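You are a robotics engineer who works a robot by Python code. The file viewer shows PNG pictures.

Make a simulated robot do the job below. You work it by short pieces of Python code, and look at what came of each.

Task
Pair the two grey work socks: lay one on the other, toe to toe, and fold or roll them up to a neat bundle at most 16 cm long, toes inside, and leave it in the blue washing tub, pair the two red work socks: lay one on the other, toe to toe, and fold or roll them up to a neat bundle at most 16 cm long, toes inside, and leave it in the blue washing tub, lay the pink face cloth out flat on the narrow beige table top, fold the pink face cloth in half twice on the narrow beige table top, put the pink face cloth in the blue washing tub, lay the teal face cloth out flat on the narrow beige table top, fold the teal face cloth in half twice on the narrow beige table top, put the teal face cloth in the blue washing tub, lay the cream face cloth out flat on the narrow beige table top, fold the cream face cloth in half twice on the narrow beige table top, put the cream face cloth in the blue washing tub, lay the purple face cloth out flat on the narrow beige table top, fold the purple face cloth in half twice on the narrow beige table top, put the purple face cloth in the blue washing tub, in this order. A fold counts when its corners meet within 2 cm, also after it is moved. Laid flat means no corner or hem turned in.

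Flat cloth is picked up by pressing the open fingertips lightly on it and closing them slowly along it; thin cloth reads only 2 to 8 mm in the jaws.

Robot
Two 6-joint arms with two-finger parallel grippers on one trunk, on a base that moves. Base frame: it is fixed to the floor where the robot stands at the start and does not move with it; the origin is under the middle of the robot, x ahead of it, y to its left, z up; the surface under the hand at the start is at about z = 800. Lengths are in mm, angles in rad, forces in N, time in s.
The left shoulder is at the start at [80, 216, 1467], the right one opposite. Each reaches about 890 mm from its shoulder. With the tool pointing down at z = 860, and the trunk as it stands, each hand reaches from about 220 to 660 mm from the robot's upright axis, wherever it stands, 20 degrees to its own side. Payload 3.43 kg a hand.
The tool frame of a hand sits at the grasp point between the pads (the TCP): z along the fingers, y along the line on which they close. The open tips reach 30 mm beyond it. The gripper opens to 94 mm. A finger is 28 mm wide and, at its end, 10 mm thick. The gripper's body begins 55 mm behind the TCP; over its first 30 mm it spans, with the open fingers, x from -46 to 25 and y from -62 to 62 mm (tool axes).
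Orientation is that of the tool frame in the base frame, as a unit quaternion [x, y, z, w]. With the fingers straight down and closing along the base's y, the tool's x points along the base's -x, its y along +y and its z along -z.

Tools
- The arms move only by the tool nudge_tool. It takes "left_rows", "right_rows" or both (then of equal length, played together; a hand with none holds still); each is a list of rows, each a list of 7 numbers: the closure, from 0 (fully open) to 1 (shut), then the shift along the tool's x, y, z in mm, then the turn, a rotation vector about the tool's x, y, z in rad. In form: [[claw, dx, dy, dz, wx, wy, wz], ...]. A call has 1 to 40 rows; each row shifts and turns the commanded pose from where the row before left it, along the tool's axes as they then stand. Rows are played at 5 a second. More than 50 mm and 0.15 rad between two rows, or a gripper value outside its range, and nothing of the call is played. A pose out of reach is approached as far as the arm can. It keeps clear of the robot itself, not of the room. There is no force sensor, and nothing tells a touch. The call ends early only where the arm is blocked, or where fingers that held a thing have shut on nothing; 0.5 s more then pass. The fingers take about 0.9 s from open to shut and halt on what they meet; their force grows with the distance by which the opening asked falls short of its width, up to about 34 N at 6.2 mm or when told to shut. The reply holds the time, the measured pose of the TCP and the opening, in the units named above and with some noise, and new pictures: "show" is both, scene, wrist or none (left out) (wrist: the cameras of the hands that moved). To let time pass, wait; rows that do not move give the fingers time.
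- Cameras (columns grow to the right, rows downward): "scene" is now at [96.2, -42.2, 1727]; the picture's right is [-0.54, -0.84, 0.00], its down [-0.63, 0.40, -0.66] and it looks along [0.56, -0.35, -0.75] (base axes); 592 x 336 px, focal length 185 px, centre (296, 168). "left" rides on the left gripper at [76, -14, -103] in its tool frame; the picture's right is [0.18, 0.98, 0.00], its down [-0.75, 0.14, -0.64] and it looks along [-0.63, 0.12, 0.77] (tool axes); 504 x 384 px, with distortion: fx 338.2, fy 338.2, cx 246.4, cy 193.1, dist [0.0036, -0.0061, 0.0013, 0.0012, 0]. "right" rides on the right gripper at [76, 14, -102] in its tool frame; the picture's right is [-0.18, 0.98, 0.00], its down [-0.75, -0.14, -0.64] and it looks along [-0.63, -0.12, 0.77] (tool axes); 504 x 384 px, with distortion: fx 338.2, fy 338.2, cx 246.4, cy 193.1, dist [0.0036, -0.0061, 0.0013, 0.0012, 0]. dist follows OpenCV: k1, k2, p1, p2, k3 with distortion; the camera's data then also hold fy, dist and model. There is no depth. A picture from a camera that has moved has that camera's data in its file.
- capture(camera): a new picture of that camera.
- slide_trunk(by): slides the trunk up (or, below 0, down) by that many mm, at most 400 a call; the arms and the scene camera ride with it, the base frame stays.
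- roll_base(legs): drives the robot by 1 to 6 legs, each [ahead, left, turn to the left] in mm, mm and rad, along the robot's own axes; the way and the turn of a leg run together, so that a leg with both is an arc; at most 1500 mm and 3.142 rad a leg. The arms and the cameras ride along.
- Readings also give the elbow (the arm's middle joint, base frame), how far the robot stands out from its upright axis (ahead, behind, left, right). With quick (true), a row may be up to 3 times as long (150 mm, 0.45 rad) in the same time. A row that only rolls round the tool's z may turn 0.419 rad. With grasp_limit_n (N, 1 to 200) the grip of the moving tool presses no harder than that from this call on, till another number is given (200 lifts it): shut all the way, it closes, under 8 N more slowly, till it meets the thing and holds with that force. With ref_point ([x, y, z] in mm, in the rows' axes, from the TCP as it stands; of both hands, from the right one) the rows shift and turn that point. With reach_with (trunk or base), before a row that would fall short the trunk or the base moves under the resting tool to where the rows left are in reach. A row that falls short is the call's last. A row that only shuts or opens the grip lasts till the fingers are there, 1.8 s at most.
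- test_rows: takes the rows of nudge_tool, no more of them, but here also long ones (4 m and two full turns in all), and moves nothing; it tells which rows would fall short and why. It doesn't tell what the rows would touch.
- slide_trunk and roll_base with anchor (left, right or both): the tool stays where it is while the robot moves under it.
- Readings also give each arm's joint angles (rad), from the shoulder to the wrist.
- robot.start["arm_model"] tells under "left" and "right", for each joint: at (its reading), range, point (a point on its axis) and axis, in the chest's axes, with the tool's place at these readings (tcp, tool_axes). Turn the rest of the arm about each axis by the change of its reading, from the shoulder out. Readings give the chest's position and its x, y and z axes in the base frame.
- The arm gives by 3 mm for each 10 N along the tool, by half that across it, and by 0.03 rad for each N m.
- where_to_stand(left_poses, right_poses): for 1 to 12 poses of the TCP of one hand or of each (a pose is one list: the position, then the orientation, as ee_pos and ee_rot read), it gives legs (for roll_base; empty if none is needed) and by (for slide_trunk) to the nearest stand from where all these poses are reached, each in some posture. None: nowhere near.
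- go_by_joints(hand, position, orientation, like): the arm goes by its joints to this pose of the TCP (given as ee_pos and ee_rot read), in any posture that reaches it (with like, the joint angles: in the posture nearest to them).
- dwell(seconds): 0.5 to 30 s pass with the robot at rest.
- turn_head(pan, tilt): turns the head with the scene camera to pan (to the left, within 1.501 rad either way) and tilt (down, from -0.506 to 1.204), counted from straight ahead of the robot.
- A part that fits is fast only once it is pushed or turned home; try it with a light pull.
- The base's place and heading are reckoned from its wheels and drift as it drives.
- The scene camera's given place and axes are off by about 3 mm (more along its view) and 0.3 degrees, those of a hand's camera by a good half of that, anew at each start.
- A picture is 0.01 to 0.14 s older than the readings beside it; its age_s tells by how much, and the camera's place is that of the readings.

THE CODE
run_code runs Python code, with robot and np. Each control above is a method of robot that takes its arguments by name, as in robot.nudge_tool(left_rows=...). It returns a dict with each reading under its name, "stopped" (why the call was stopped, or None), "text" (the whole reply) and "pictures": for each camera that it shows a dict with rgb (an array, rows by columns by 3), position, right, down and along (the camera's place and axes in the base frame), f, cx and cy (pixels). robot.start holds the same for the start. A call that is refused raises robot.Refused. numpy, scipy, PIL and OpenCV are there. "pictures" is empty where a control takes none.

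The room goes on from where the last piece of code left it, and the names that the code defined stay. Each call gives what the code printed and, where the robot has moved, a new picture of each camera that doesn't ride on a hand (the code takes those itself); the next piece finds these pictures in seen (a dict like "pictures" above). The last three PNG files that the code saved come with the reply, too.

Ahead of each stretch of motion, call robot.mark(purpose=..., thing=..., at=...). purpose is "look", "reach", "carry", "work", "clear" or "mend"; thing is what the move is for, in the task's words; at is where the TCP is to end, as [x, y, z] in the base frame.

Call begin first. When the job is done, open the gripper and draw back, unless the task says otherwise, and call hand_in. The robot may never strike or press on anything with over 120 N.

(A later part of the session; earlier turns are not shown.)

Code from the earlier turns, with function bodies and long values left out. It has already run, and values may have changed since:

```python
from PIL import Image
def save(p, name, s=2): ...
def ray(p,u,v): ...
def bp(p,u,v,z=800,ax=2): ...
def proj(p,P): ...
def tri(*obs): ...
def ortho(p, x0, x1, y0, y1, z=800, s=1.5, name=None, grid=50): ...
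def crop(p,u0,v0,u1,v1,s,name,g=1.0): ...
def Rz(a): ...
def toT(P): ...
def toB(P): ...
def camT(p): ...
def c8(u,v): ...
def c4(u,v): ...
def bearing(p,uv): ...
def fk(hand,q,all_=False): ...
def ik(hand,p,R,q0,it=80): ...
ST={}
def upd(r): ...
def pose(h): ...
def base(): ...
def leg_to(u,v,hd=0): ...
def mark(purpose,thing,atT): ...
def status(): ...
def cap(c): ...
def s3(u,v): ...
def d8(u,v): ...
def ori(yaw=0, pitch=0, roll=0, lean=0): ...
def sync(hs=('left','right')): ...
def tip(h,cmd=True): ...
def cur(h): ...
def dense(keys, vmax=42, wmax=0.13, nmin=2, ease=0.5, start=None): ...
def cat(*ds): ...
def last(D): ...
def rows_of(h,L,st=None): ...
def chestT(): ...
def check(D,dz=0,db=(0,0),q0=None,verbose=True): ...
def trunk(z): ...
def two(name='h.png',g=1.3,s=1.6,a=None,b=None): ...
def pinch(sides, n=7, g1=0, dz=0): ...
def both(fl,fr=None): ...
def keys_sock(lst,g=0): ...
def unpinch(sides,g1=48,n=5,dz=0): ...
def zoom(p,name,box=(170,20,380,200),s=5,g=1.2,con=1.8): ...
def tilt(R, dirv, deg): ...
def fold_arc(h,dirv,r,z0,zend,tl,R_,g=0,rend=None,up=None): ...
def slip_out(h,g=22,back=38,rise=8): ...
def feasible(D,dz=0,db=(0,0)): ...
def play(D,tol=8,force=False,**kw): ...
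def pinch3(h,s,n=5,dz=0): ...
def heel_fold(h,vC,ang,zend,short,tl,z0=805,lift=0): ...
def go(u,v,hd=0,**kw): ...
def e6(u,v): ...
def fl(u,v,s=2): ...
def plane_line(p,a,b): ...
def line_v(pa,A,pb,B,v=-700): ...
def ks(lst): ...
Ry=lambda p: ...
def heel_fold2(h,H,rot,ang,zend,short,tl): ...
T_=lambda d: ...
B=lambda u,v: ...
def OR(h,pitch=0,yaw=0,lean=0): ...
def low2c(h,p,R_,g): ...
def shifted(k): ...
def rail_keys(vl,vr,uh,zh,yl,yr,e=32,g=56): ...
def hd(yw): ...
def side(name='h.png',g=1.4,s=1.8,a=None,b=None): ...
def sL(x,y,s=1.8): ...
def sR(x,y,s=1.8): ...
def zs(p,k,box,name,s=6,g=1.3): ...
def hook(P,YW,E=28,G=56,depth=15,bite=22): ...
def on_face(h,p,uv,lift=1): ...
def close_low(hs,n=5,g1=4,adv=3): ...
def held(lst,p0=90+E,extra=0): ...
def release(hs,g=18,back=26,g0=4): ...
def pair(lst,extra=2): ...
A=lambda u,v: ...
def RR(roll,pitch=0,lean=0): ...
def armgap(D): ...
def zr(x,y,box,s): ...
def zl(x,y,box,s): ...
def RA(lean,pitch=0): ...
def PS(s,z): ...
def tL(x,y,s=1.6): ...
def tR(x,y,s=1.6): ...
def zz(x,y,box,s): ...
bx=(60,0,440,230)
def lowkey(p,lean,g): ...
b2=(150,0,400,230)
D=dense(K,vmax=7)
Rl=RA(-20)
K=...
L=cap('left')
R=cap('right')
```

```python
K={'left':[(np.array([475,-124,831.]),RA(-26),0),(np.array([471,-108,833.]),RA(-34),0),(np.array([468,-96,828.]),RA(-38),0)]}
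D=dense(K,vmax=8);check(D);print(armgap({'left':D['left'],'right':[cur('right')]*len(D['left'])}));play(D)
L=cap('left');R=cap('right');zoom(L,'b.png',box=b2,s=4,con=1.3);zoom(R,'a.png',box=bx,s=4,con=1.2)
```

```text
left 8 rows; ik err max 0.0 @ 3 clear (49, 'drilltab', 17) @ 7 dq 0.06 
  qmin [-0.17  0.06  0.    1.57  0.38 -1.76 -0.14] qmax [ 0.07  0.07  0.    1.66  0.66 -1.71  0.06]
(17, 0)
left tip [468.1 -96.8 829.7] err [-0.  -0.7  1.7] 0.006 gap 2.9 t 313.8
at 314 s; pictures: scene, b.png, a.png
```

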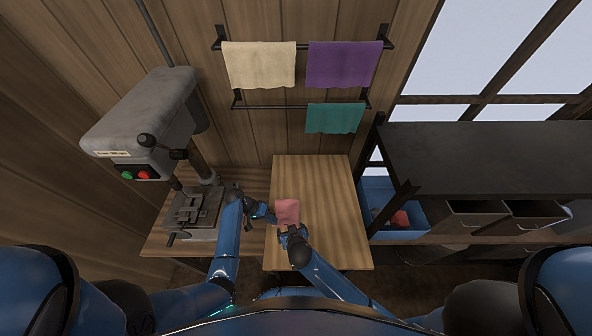

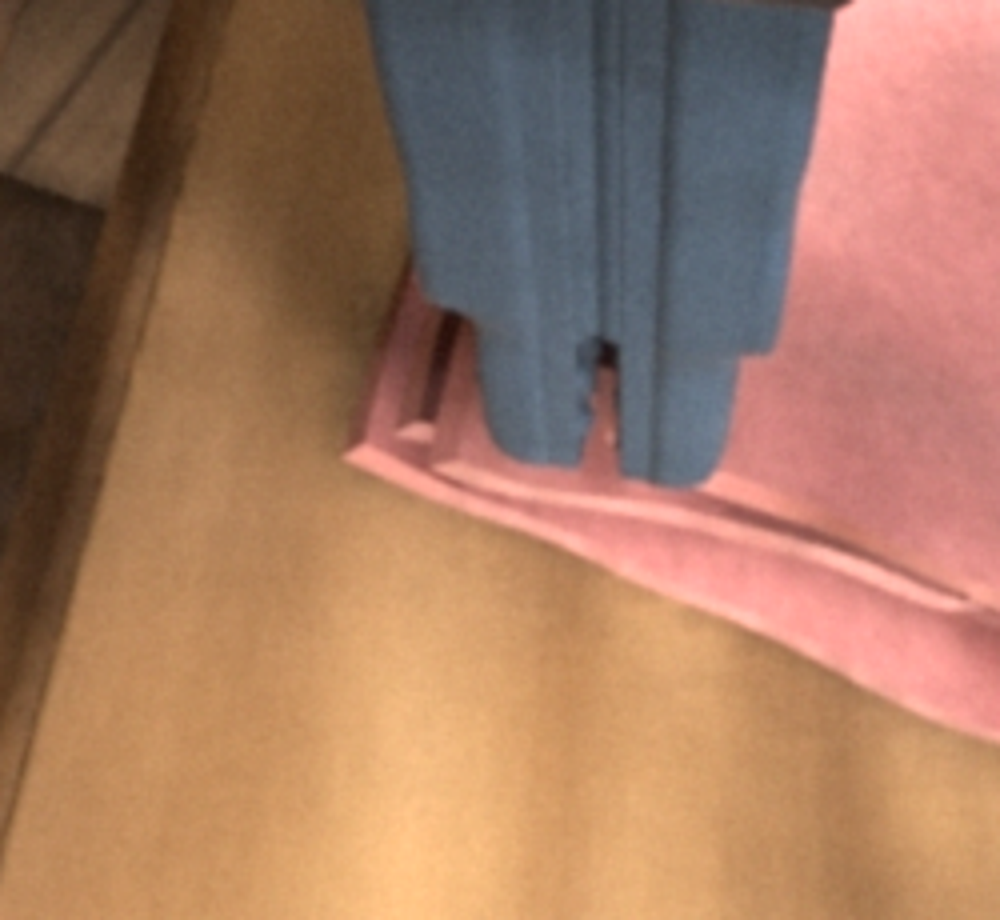

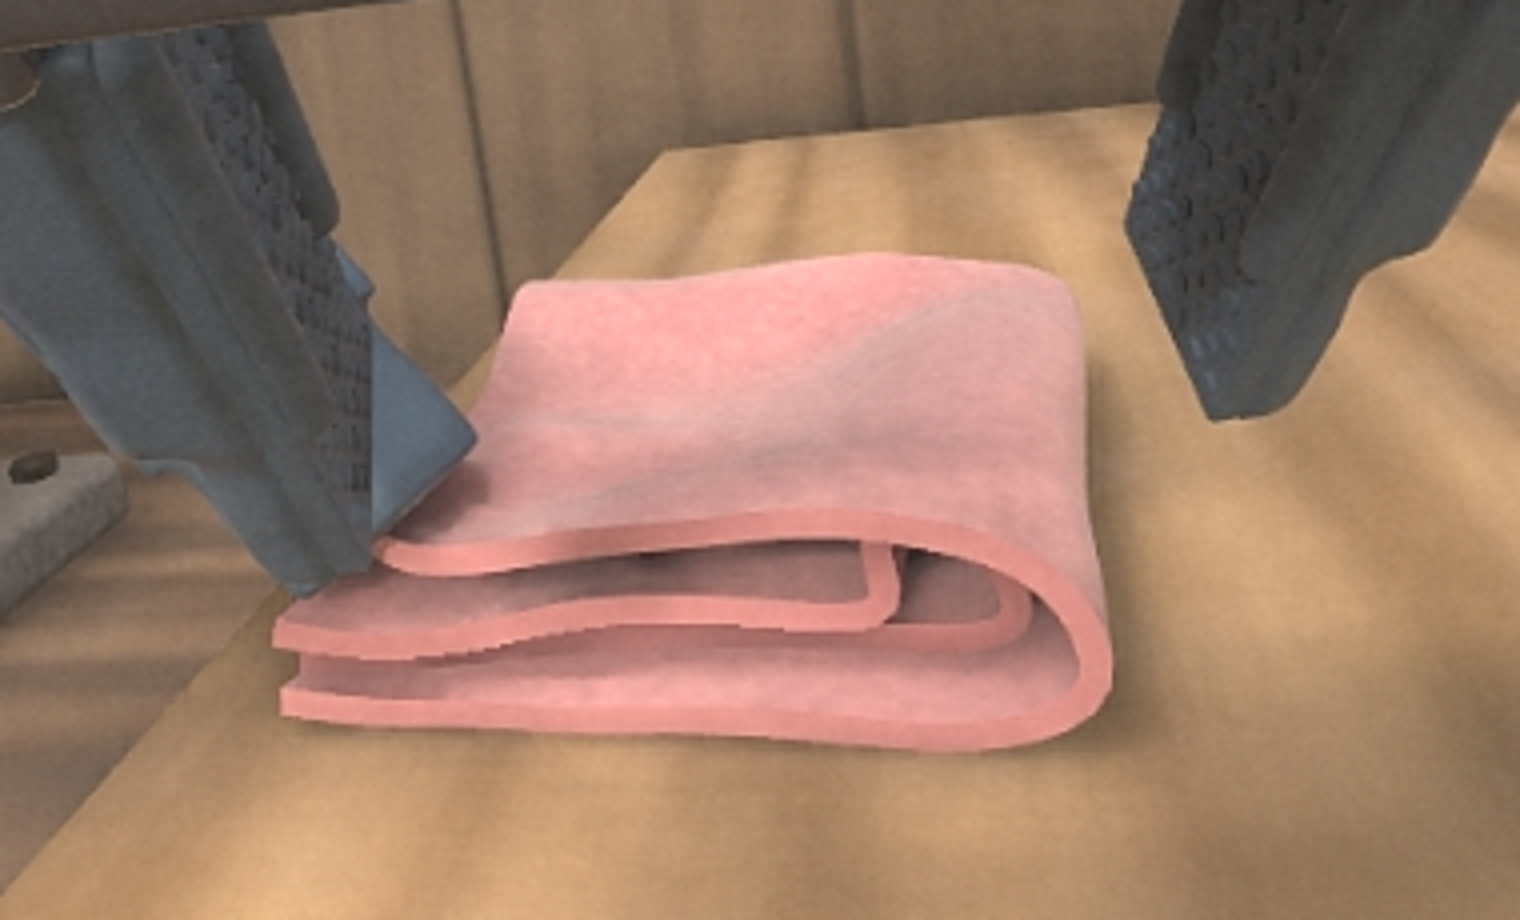

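```python
play(dense({'left':[(np.array([466,-91,826.]),RA(-38),0),(np.array([465,-89,822.]),RA(-38),0)]},vmax=5))
t,R_,_=cur('left');y=R_[:,1]*np.sign(R_[2,1]);z=R_[:,2]
mark('clear','pink face cloth',t+[0,40,70])
K={'left':[(t+y*3,R_,10),(t+y*6,R_,15),(t+y*6-z*6+[0,3,0],R_,15),(t+y*6-z*16+[0,6,2],R_,16),(np.array([478,-66,868.]),RA(-28),24)]}
D=dense(K,vmax=[8,8,8,10,18]);check(D);play(D)
S=cap('scene');L=cap('left');R=cap('right');zoom(L,'b.png',box=b2,s=4,con=1.3);zoom(R,'a.png',box=bx,s=4,con=1.2);ortho(S,380,720,-420,-40,815,2.5,'s.png')
```

```text
left tip [465.2 -89.9 823.6] err [ 0.1 -0.8  1.6] 0.006 gap 2.9 t 314.8
left 7 rows; ik err max 0.0 @ 1 clear (37, 'drilltab', 17) @ 3 dq 0.08 
  qmin [ 0.06  0.05  0.    1.57  0.5  -1.89 -0.16] qmax [ 0.11  0.08  0.    1.74  0.66 -1.76 -0.07]
left tip [477.9 -66.5 870.2] err [-0.2 -0.4  2.1] 0.007 gap 24.8 t 316.9
at 317 s; pictures: scene, b.png, a.png, s.png
```

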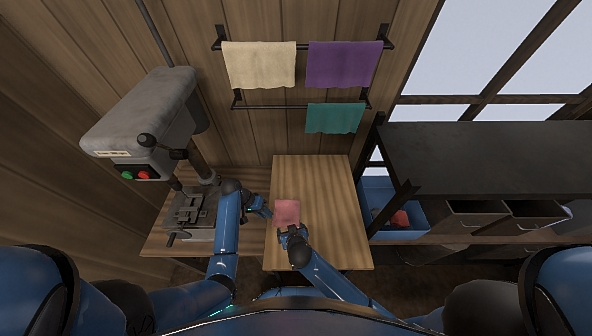

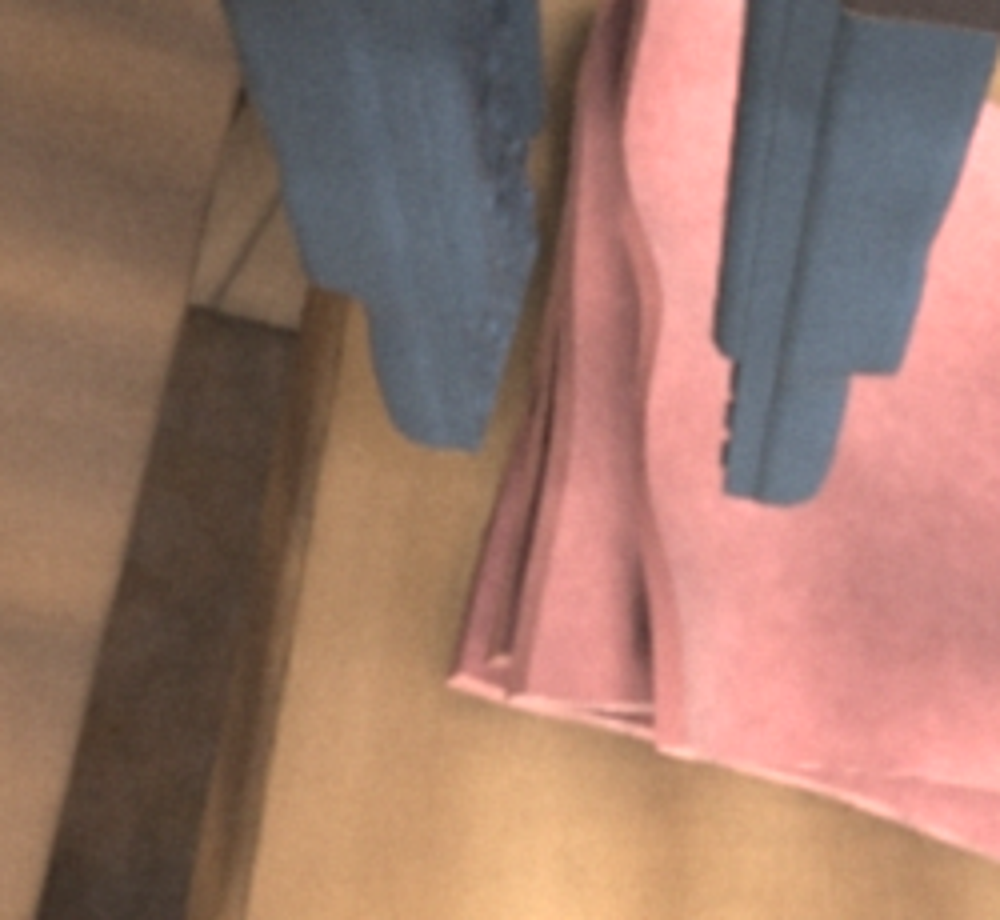

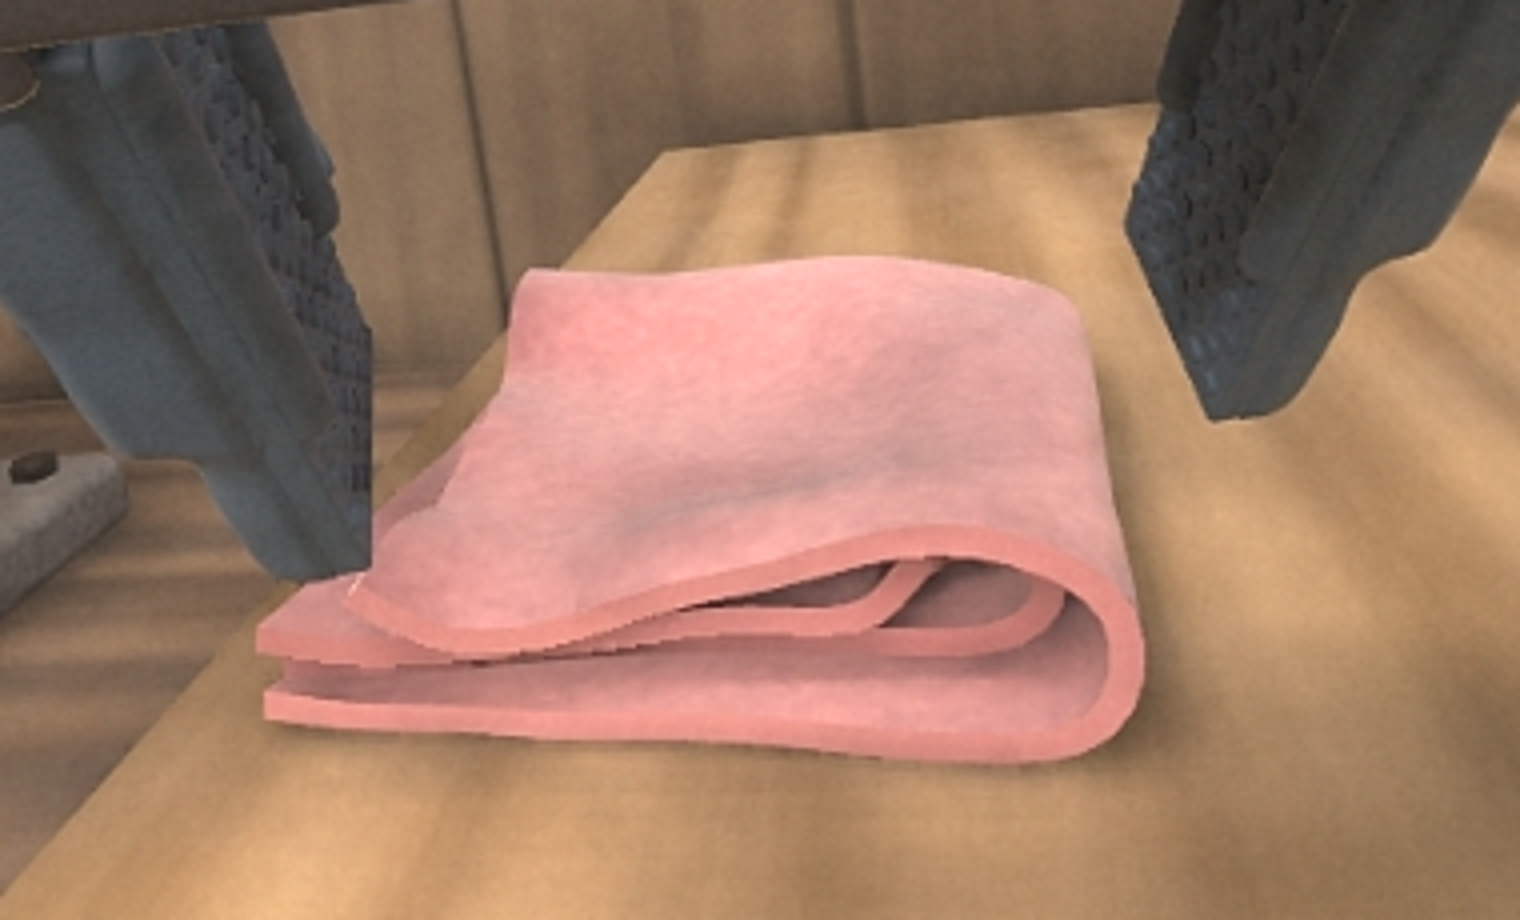

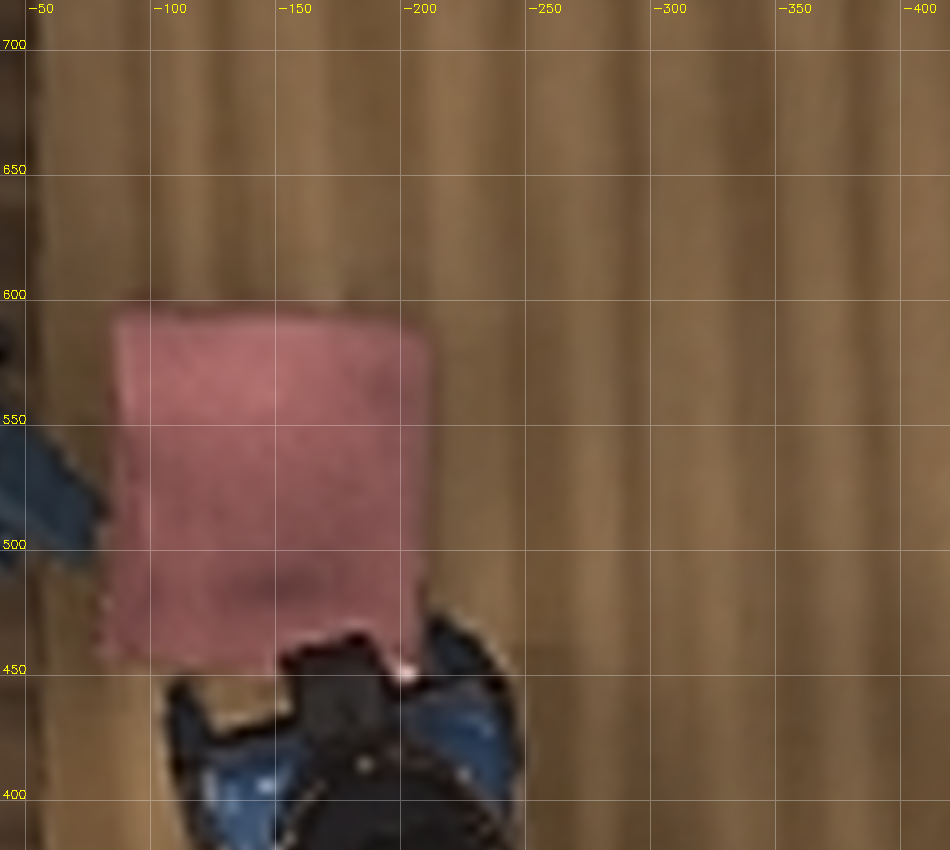

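```python
C=[]
for nm,a,b in(('L1',(453,682),(265,705)),('L2',(493,661),(287,672)),('L3',(516,697),(258,638)),('L4',(672,751),(353,597))):
    X,e=tri((L,*zz(*a,b2,4)),(R,*zz(*b,bx,4)));C.append(X);print(nm,X.round(1),e)
def spread(C):
    C=np.array(C);d=C[:,None]-C[None];print('xy\n',np.linalg.norm(d[...,:2],axis=2).round(),'\n3d\n',np.linalg.norm(d,axis=2).round())
spread(C)
```

```text
L1 [459.7 -76.4 804.5] [array([ 0.9, -0.7]), array([-0.8,  0.8])]
L2 [462.  -80.1 808.9] [array([ 1.5, -1.2]), array([-1.3,  1.3])]
L3 [455.5 -80.3 818.3] [array([ 1. , -0.8]), array([-0.9,  0.9])]
L4 [449.8 -99.4 827.3] [array([ 1.1, -0.9]), array([-1.,  1.])]
xy
 [[ 0.  4.  6. 25.]
 [ 4.  0.  7. 23.]
 [ 6.  7.  0. 20.]
 [25. 23. 20.  0.]] 
3d
 [[ 0.  6. 15. 34.]
 [ 6.  0. 11. 29.]
 [15. 11.  0. 22.]
 [34. 29. 22.  0.]]
at 317 s; pictures: none, as the robot has not moved
```

```python
YA=-3
K={'left':[lowkey((464,-80,848),-22,32),lowkey((463,-87,829),-20,34),lowkey((463,-88,816),-20,34)],
   'right':[(np.array([420,-185,864.]),ori(pitch=40,yaw=22),90),(np.array([418,-192,864.]),ori(pitch=40,yaw=24),90),(np.array([418,-192,864.]),ori(pitch=40,yaw=24),90)]}
D=dense(K,vmax=[14,10,7]);check(D);print(armgap(D));mark('mend','pink face cloth',(463,-95,850));play(D)
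L=cap('left');R=cap('right');zoom(L,'b.png',box=b2,s=4,con=1.3);zoom(R,'a.png',box=bx,s=4,con=1.2)
```

```text
left 8 rows; ik err max 0.0 @ 7 clear (83, 'drilltab', 12) @ 0 dq 0.08 
  qmin [-0.13  0.    0.    1.73  0.35 -1.87 -0.02] qmax [ 0.03  0.06  0.    1.82  0.48 -1.7   0.14]
right 8 rows; ik err max 0.0 @ 5 clear (95, 'table', 32) @ 0 dq 0.09 
  qmin [-0.87 -0.35  0.    2.   -0.4  -1.15  0.38] qmax [-0.75 -0.27  0.    2.06 -0.25 -1.05  0.64]
(46, 2)
left tip [ 462.3 -104.6  823.5] err [-0.  -0.5  1.6] 0.007 gap 34.9 t 319.1
right tip [ 417.7 -192.7  863.2] err [-0.2 -0.7 -0.8] 0.004 gap 88.2 t 319.1
at 319 s; pictures: scene, b.png, a.png
```

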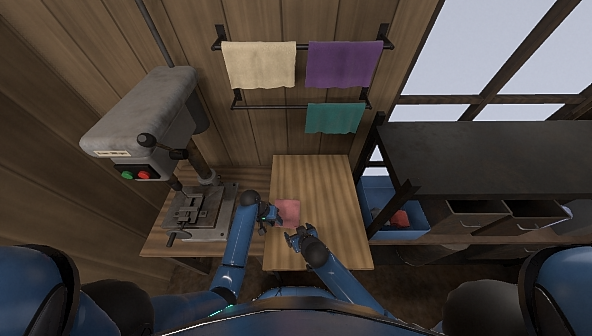

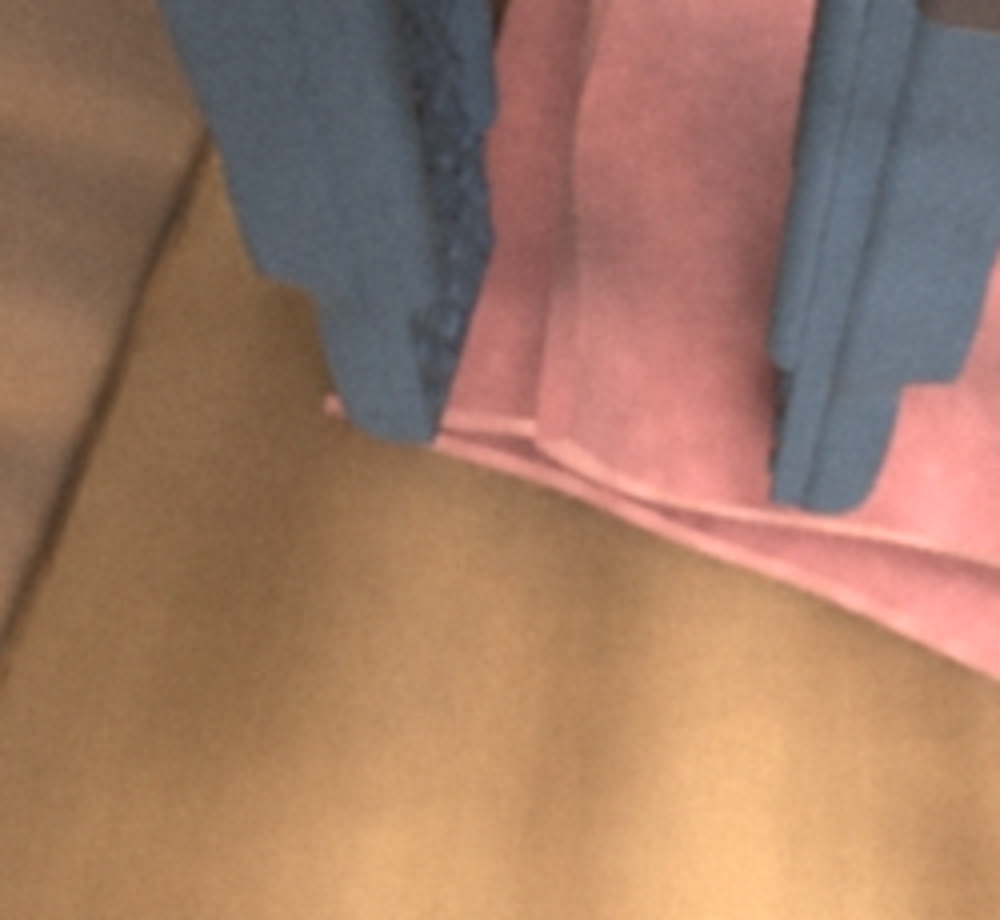

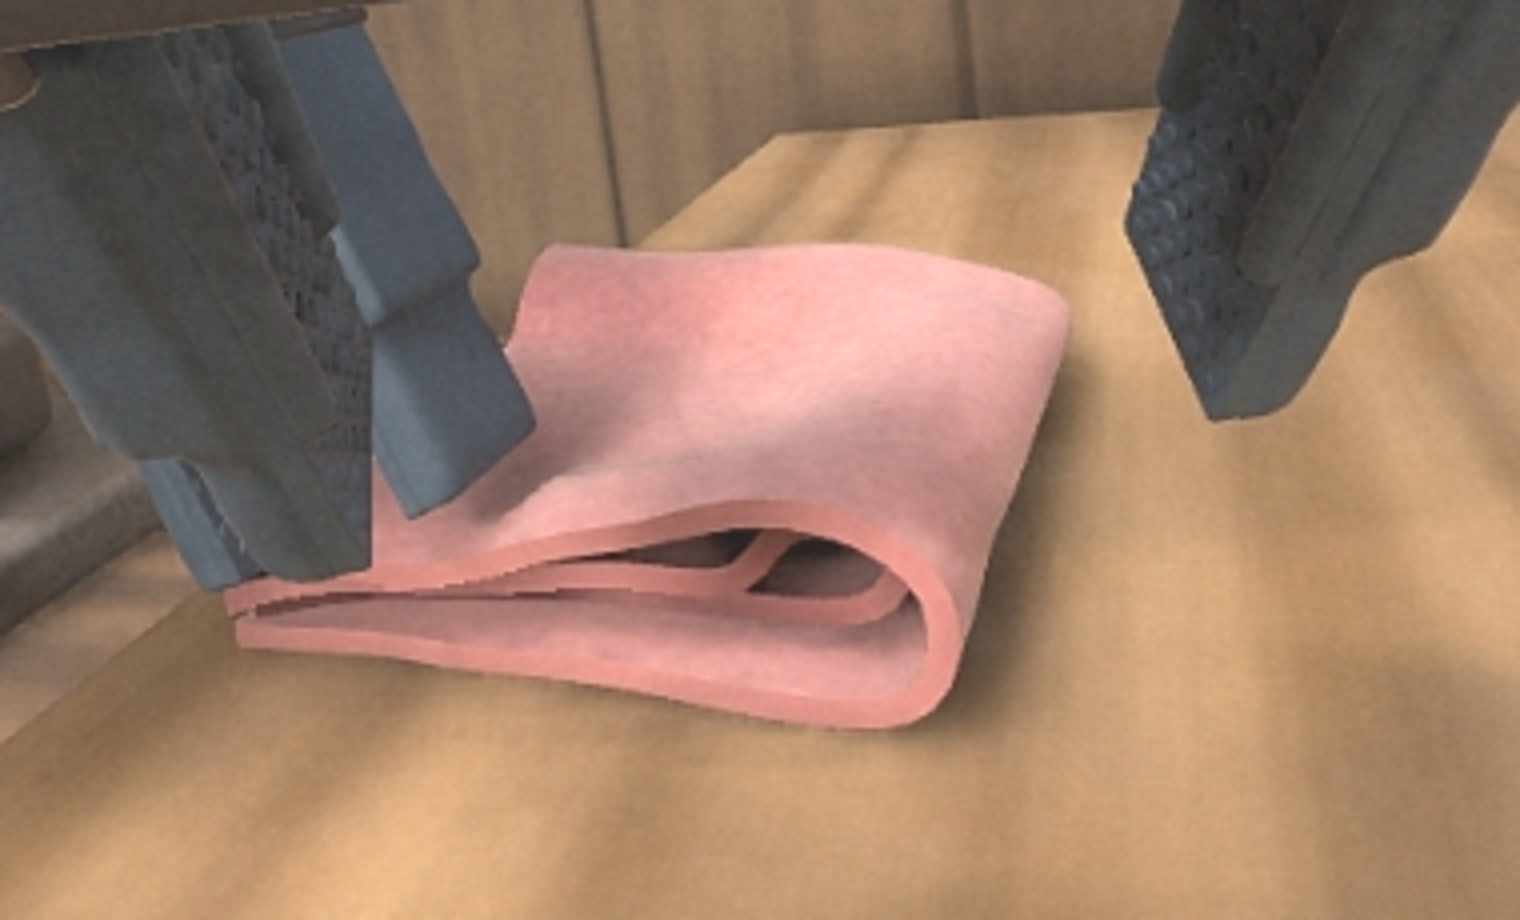

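```python
Rl=RA(-20)
play({'left':[lowkey((463,-96,817),-20,26),lowkey((463,-105,817),-20,15),(np.array([463,-113,818.]),Rl,3),(np.array([463,-113.5,818.]),Rl,0),(np.array([463,-113.5,818.]),Rl,0)]})
print(ST['left_finger_gap'])
if ST['left_finger_gap']>1.5:
    K={'left':[(np.array([464,-109,827.]),RA(-28),0),(np.array([467,-97,828.]),RA(-38),0),(np.array([469,-87,823.]),RA(-42),0)]}
    D=dense(K,vmax=8);check(D);play(D)
L=cap('left');R=cap('right');zoom(L,'b.png',box=b2,s=4,con=1.3);zoom(R,'a.png',box=bx,s=4,con=1.2)
```

```text
left tip [ 462.9 -114.   819.8] err [-0.3 -0.4  1.8] 0.008 gap 2.9 t 320.2
2.9
left 7 rows; ik err max 0.0 @ 2 clear (23, 'drilltab', 17) @ 6 dq 0.09 
  qmin [-0.12  0.    0.    1.55  0.4  -1.71 -0.13] qmax [ 0.13  0.04  0.    1.72  0.73 -1.68  0.12]
left tip [469.9 -87.7 824.9] err [ 0.7 -0.7  1.9] 0.008 gap 2.5 t 321.9
at 322 s; pictures: scene, b.png, a.png
```

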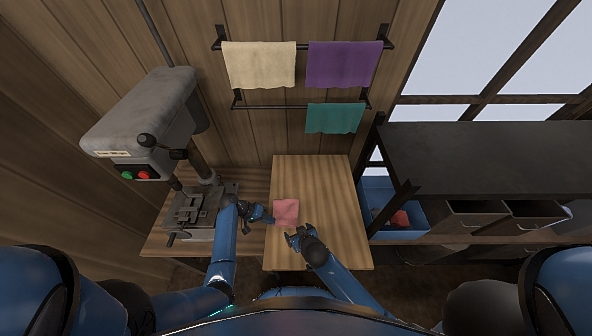

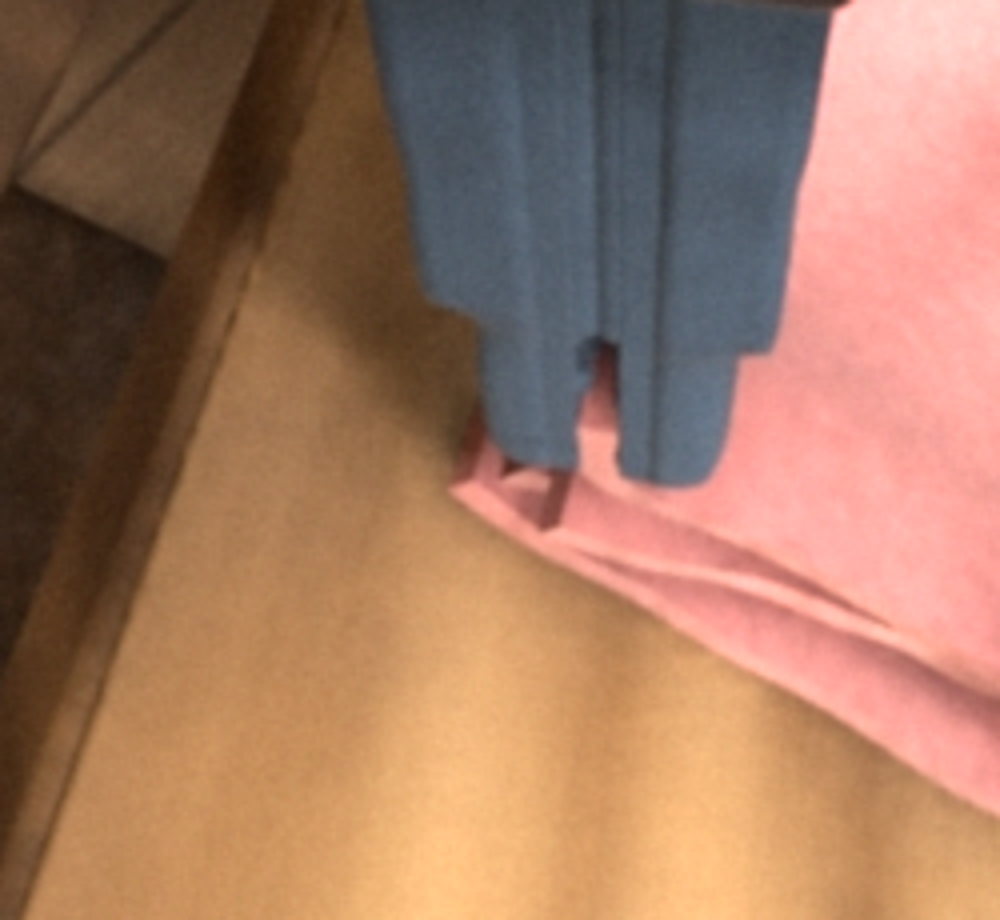

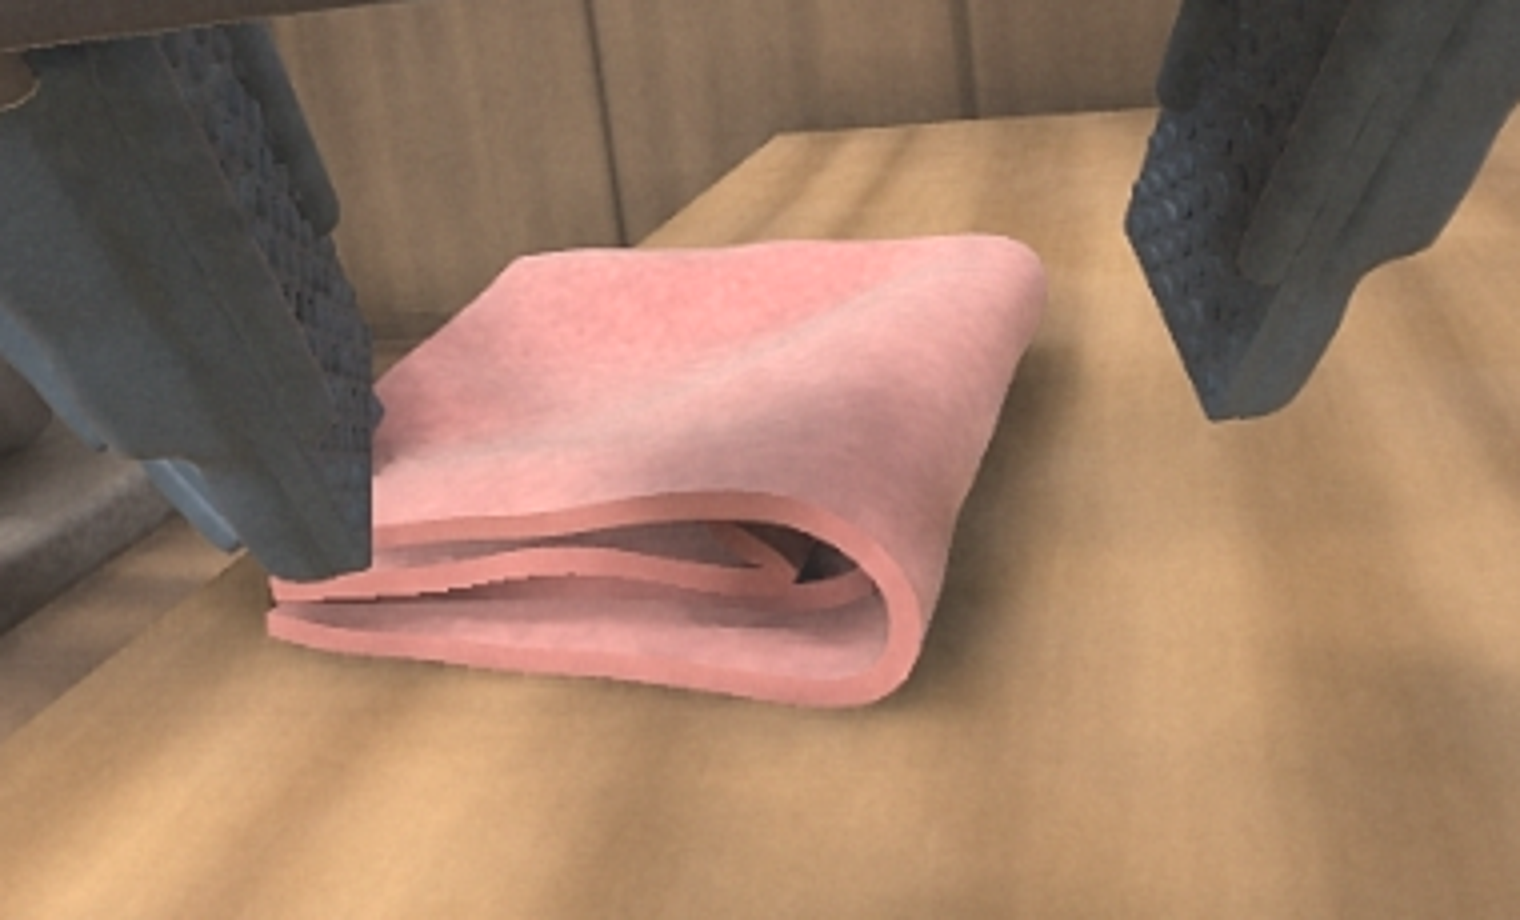

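```python
print('L1',*tri((L,*zz(455,490,b2,4)),(R,*zz(268,622,bx,4))),'L3',*tri((L,*zz(548,528,b2,4)),(R,*zz(272,588,bx,4))))
print('loop top',bp(R,*zz(740,503,bx,4),832),'apex',bp(R,*zz(905,625,bx,4),815))
K={'right':[(np.array([455,-184,866.]),ori(pitch=20,yaw=10,lean=4),30),(np.array([484,-178,846.]),ori(pitch=0,yaw=-3,lean=4),4),(np.array([484,-176,828.]),ori(pitch=0,yaw=-3,lean=3),4),(np.array([484,-175,814.]),ori(pitch=0,yaw=-3,lean=3),4)]}
D=dense(K,vmax=[24,18,12,7]);check(D);print(armgap({'right':D['right'],'left':[cur('left')]*len(D['right'])}))
```

```text
L1 [459.59844573 -83.86002613 804.09268691] [array([ 0.8, -0.6]), array([-0.4,  0.6])] L3 [454.99762062 -90.51133021 813.83784124] [array([ 1.7, -1.4]), array([-0.9,  1.3])]
loop top [ 449.67019331 -175.58651827  832.        ] apex [ 447.90107886 -197.96954845  815.        ]
right 13 rows; ik err max 0.0 @ 11 clear (94, 'table', 26) @ 12 dq 0.13 
  qmin [-0.74 -0.32  0.    1.49 -0.22 -1.77  0.39] qmax [-0.53  0.21  0.    2.06  0.06 -1.12  0.6 ]
(45, 9)
at 322 s; pictures: none, as the robot has not moved
```

```python
mark('work','pink face cloth',(484,-175,845));play(D)
S=cap('scene');L=cap('left');R=cap('right');two()
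```

```text
right tip [ 484.3 -175.4  815.7] err [ 0.5 -0.6  1.7] 0.007 gap 4.0 t 325.0
at 325 s; pictures: scene, h.png
```

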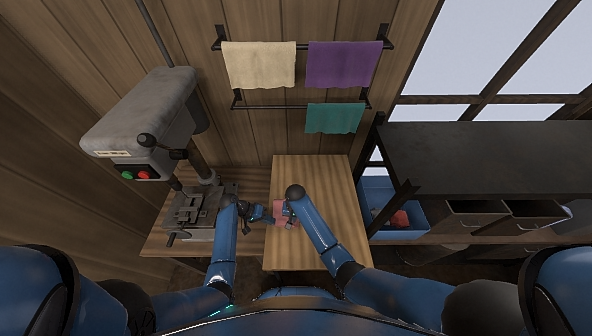

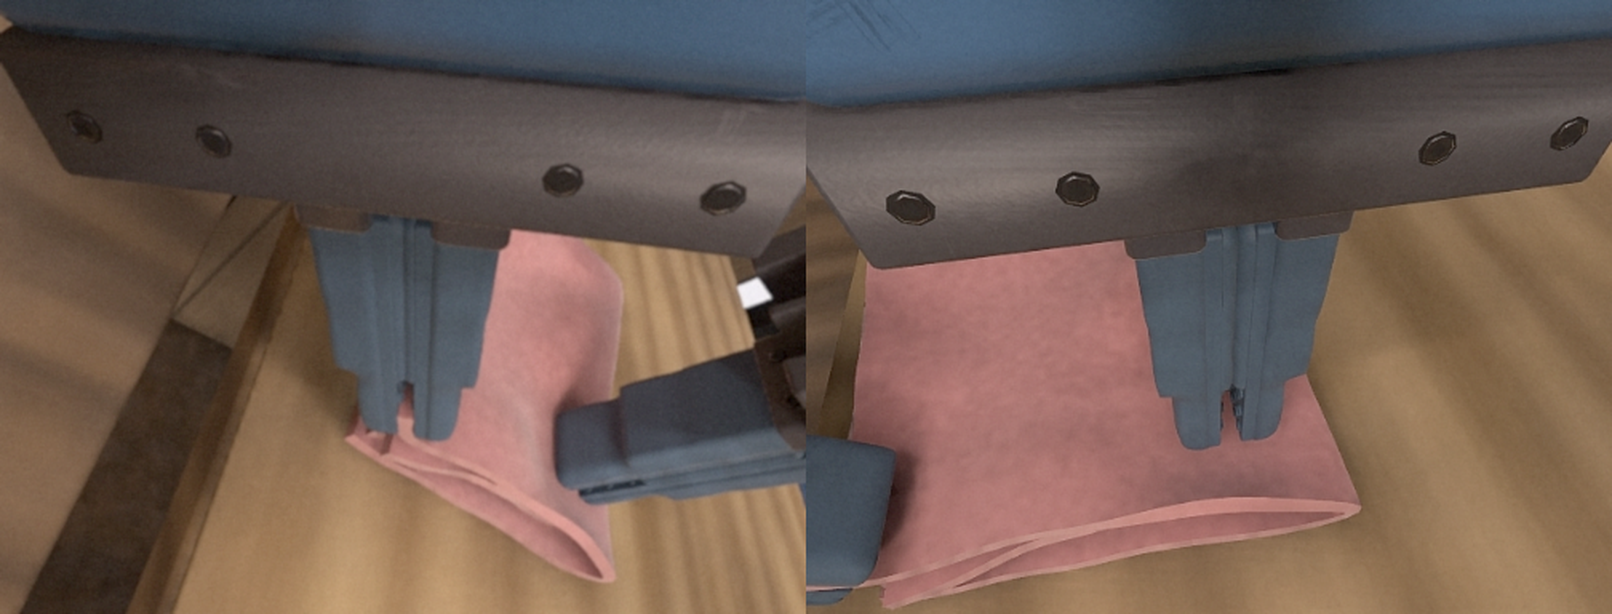

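```python
t,R_,_=cur('left');y=R_[:,1]*np.sign(R_[2,1]);z=R_[:,2];tr,Rr,_=cur('right')
mark('clear','pink face cloth',(478,-52,895))
K={'left':[(t+y*3,R_,10),(t+y*6,R_,15),(t+y*6-z*6+[0,3,0],R_,15),(t+y*6-z*18+[0,6,2],R_,18),(np.array([474,-62,856.]),RA(-32),26),(np.array([476,-60,868.]),RA(-28),30),(np.array([476,-60,868.]),RA(-28),30)],
   'right':[(tr+[0,0,-2],Rr,4)]*4+[(tr+[0,0,14],Rr,4),(tr+[0,2,34],Rr,20),(np.array([492,-160,872.]),ori(pitch=10,yaw=0,lean=5),78)]}
D=dense(K,vmax=[8,8,8,10,14,16,18]);check(D);print(armgap(D));play(D)
S=cap('scene');L=cap('left');R=cap('right');zoom(L,'b.png',box=b2,s=4,con=1.3);bx2=(150,0,504,230);zoom(R,'a.png',box=bx2,s=4,con=1.2)
```

```text
left 10 rows; ik err max 0.0 @ 1 clear (16, 'drilltab', 17) @ 3 dq 0.1 
  qmin [ 0.08  0.03  0.    1.56  0.51 -1.86 -0.12] qmax [ 0.17  0.05  0.    1.78  0.73 -1.71  0.01]
right 10 rows; ik err max 0.0 @ 0 clear (92, 'table', 26) @ 0 dq 0.06 
  qmin [-0.6   0.17  0.    1.48 -0.03 -1.78  0.6 ] qmax [-0.54  0.22  0.    1.72  0.04 -1.67  0.61]
(19, 9)
left tip [476.  -60.6 869.7] err [-0.2 -0.6  1.7] 0.007 gap 31.0 t 327.5
right tip [ 491.9 -160.5  871.6] err [ 0.1 -0.4 -0.3] 0.007 gap 78.1 t 327.5
at 327 s; pictures: scene, b.png, a.png
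```

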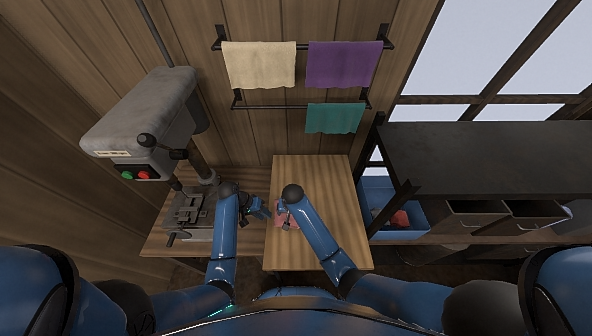

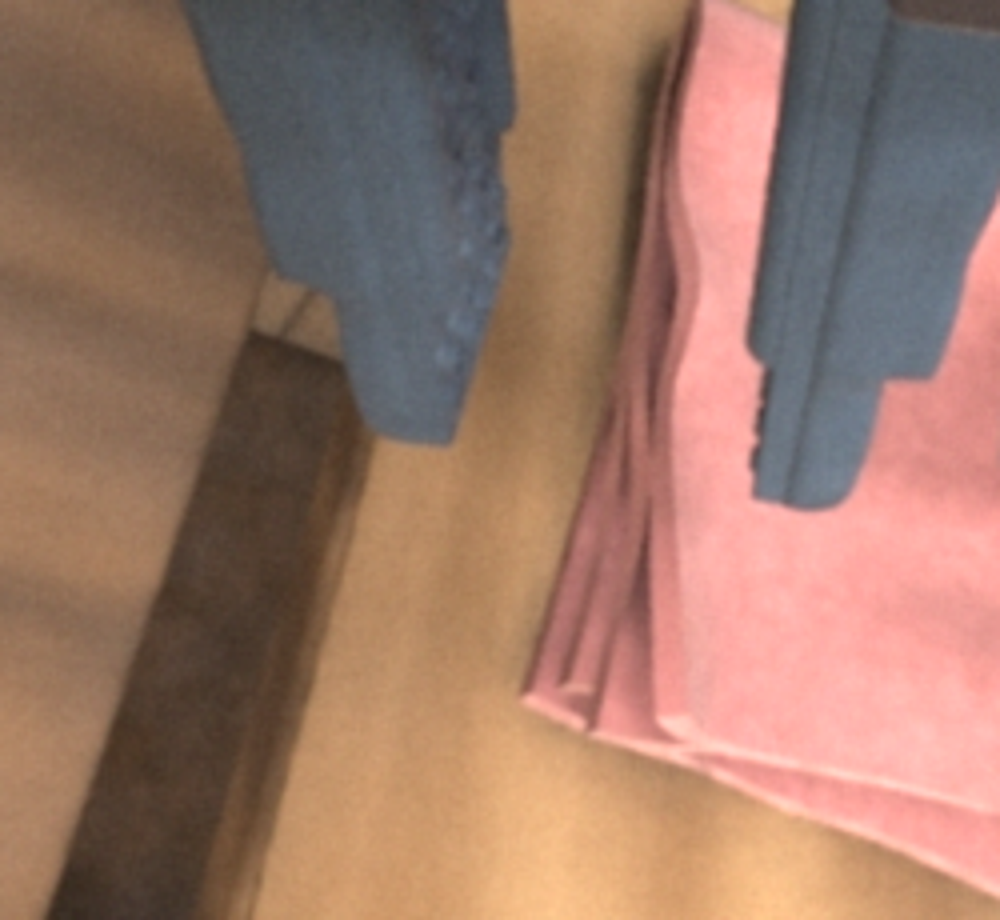

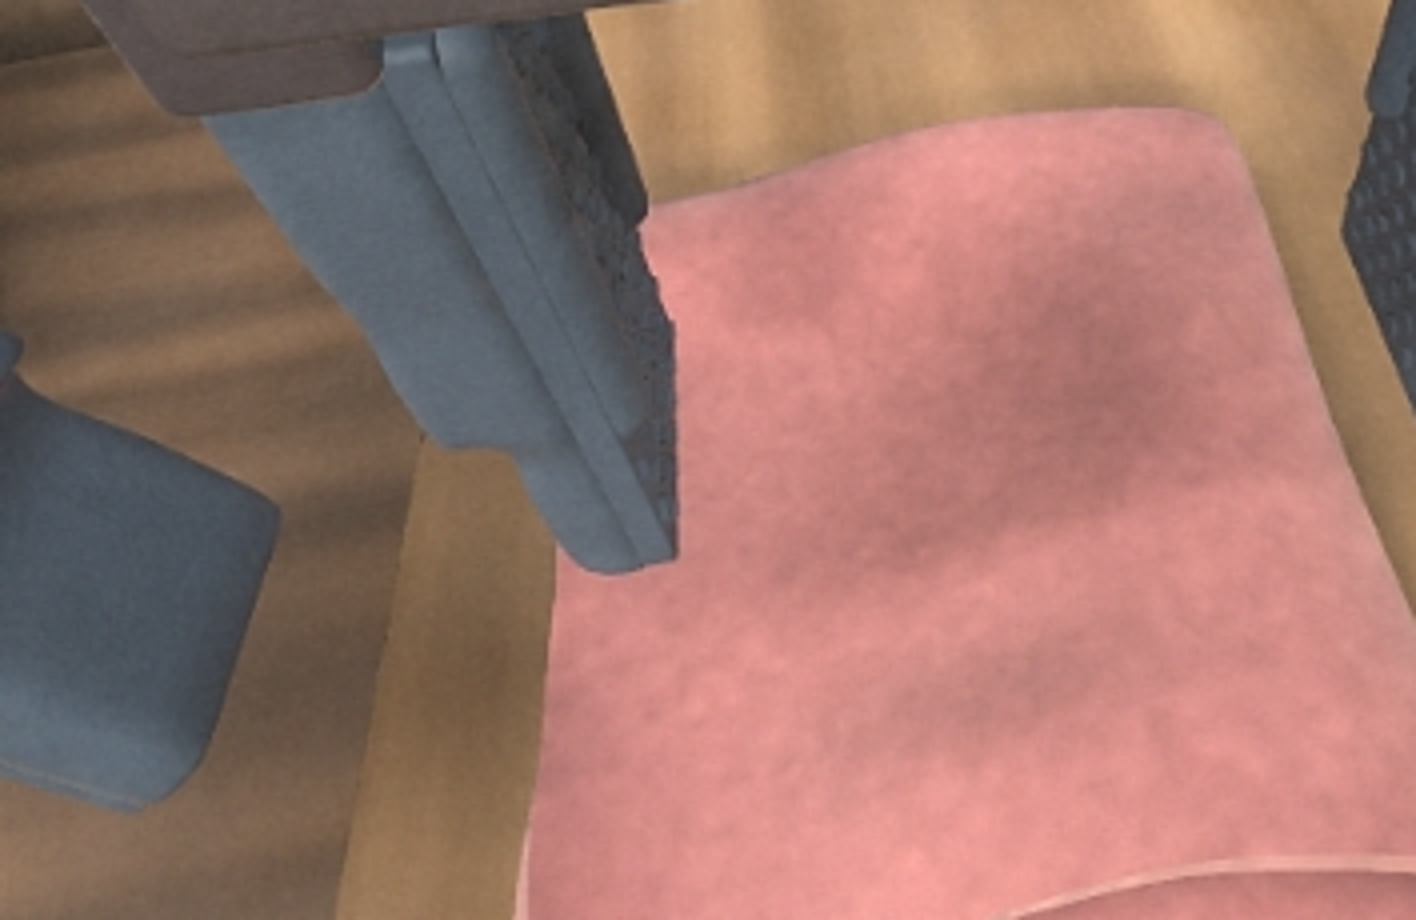

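```python
C=[bp(L,*zz(*a,b2,4),z) for a,z in(((526,697),804),((565,688),809),((593,730),815),((672,722),826))]
for c in C:print(c.round(1))
spread(C)
for z in(820,824,828,832):print(z,bp(L,*zz(672,722,b2,4),z).round(1),'R edge',bp(R,*zz(521,915,bx2,4),z).round(1))
print('outline',[bp(R,*zz(*a,bx2,4),z).round() for a,z in(((1225,125),830),((1330,430),820),((1410,600),820),((650,205),830),((555,560),820))])
save(R,'r.png',2)
```

```text
[460.3 -84.1 804. ]
[461.6 -87.8 809. ]
[455.3 -90.4 815. ]
[455.9 -96.7 826. ]
xy
 [[ 0.  4.  8. 13.]
 [ 4.  0.  7. 11.]
 [ 8.  7.  0.  6.]
 [13. 11.  6.  0.]] 
3d
 [[ 0.  6. 14. 26.]
 [ 6.  0.  9. 20.]
 [14.  9.  0. 13.]
 [26. 20. 13.  0.]]
820 [457.9 -99.9 820. ] R edge [469.8 -88.2 820. ]
824 [456.6 -97.8 824. ] R edge [468.1 -89.8 824. ]
828 [455.3 -95.7 828. ] R edge [466.3 -91.4 828. ]
832 [454.  -93.5 832. ] R edge [464.5 -93.  832. ]
outline [array([ 573., -207.,  830.]), array([ 512., -205.,  820.]), array([ 483., -206.,  820.]), array([ 583., -104.,  830.]), array([520., -88., 820.])]
at 327 s; pictures: r.png
```

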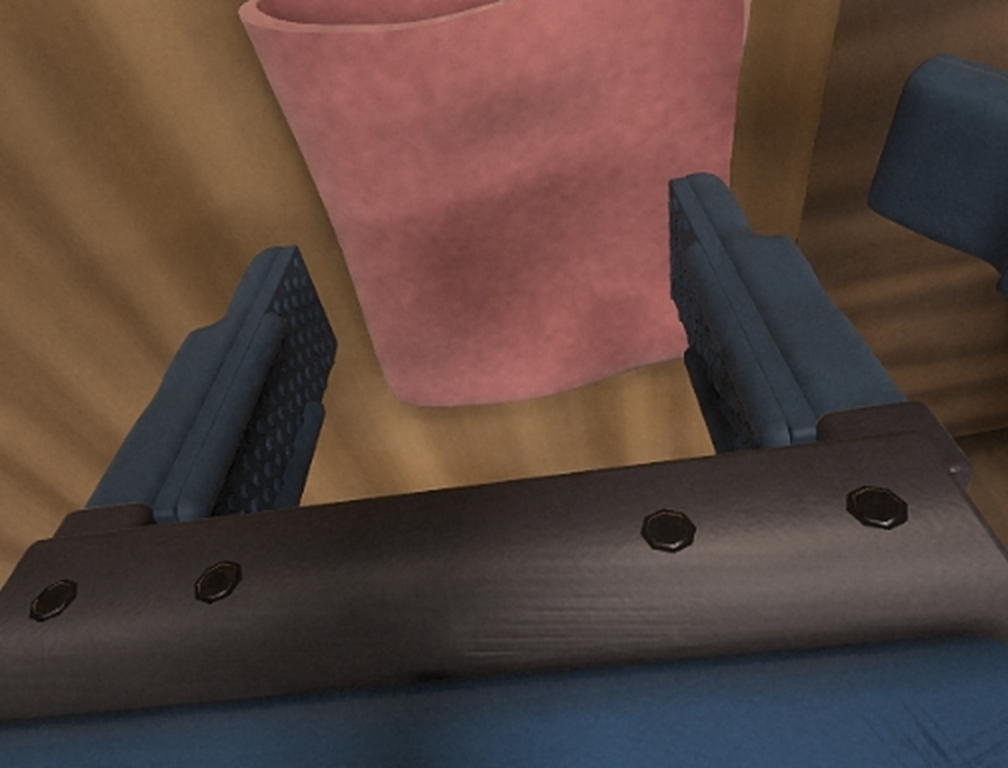

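```python
La=L
upd(robot.dwell(seconds=30));L=cap('left');R=cap('right')
bb=(190,20,290,100)
a=np.hstack([La['rgb'][bb[1]:bb[3],bb[0]:bb[2]][::-1,::-1],L['rgb'][bb[1]:bb[3],bb[0]:bb[2]][::-1,::-1]]).astype(float)
Image.fromarray(np.clip((a-a.mean())*1.6+128,0,255).astype(np.uint8)).resize((1600,640),Image.BICUBIC).save('a.png')
```

```text
at 357 s; pictures: scene, a.png
```

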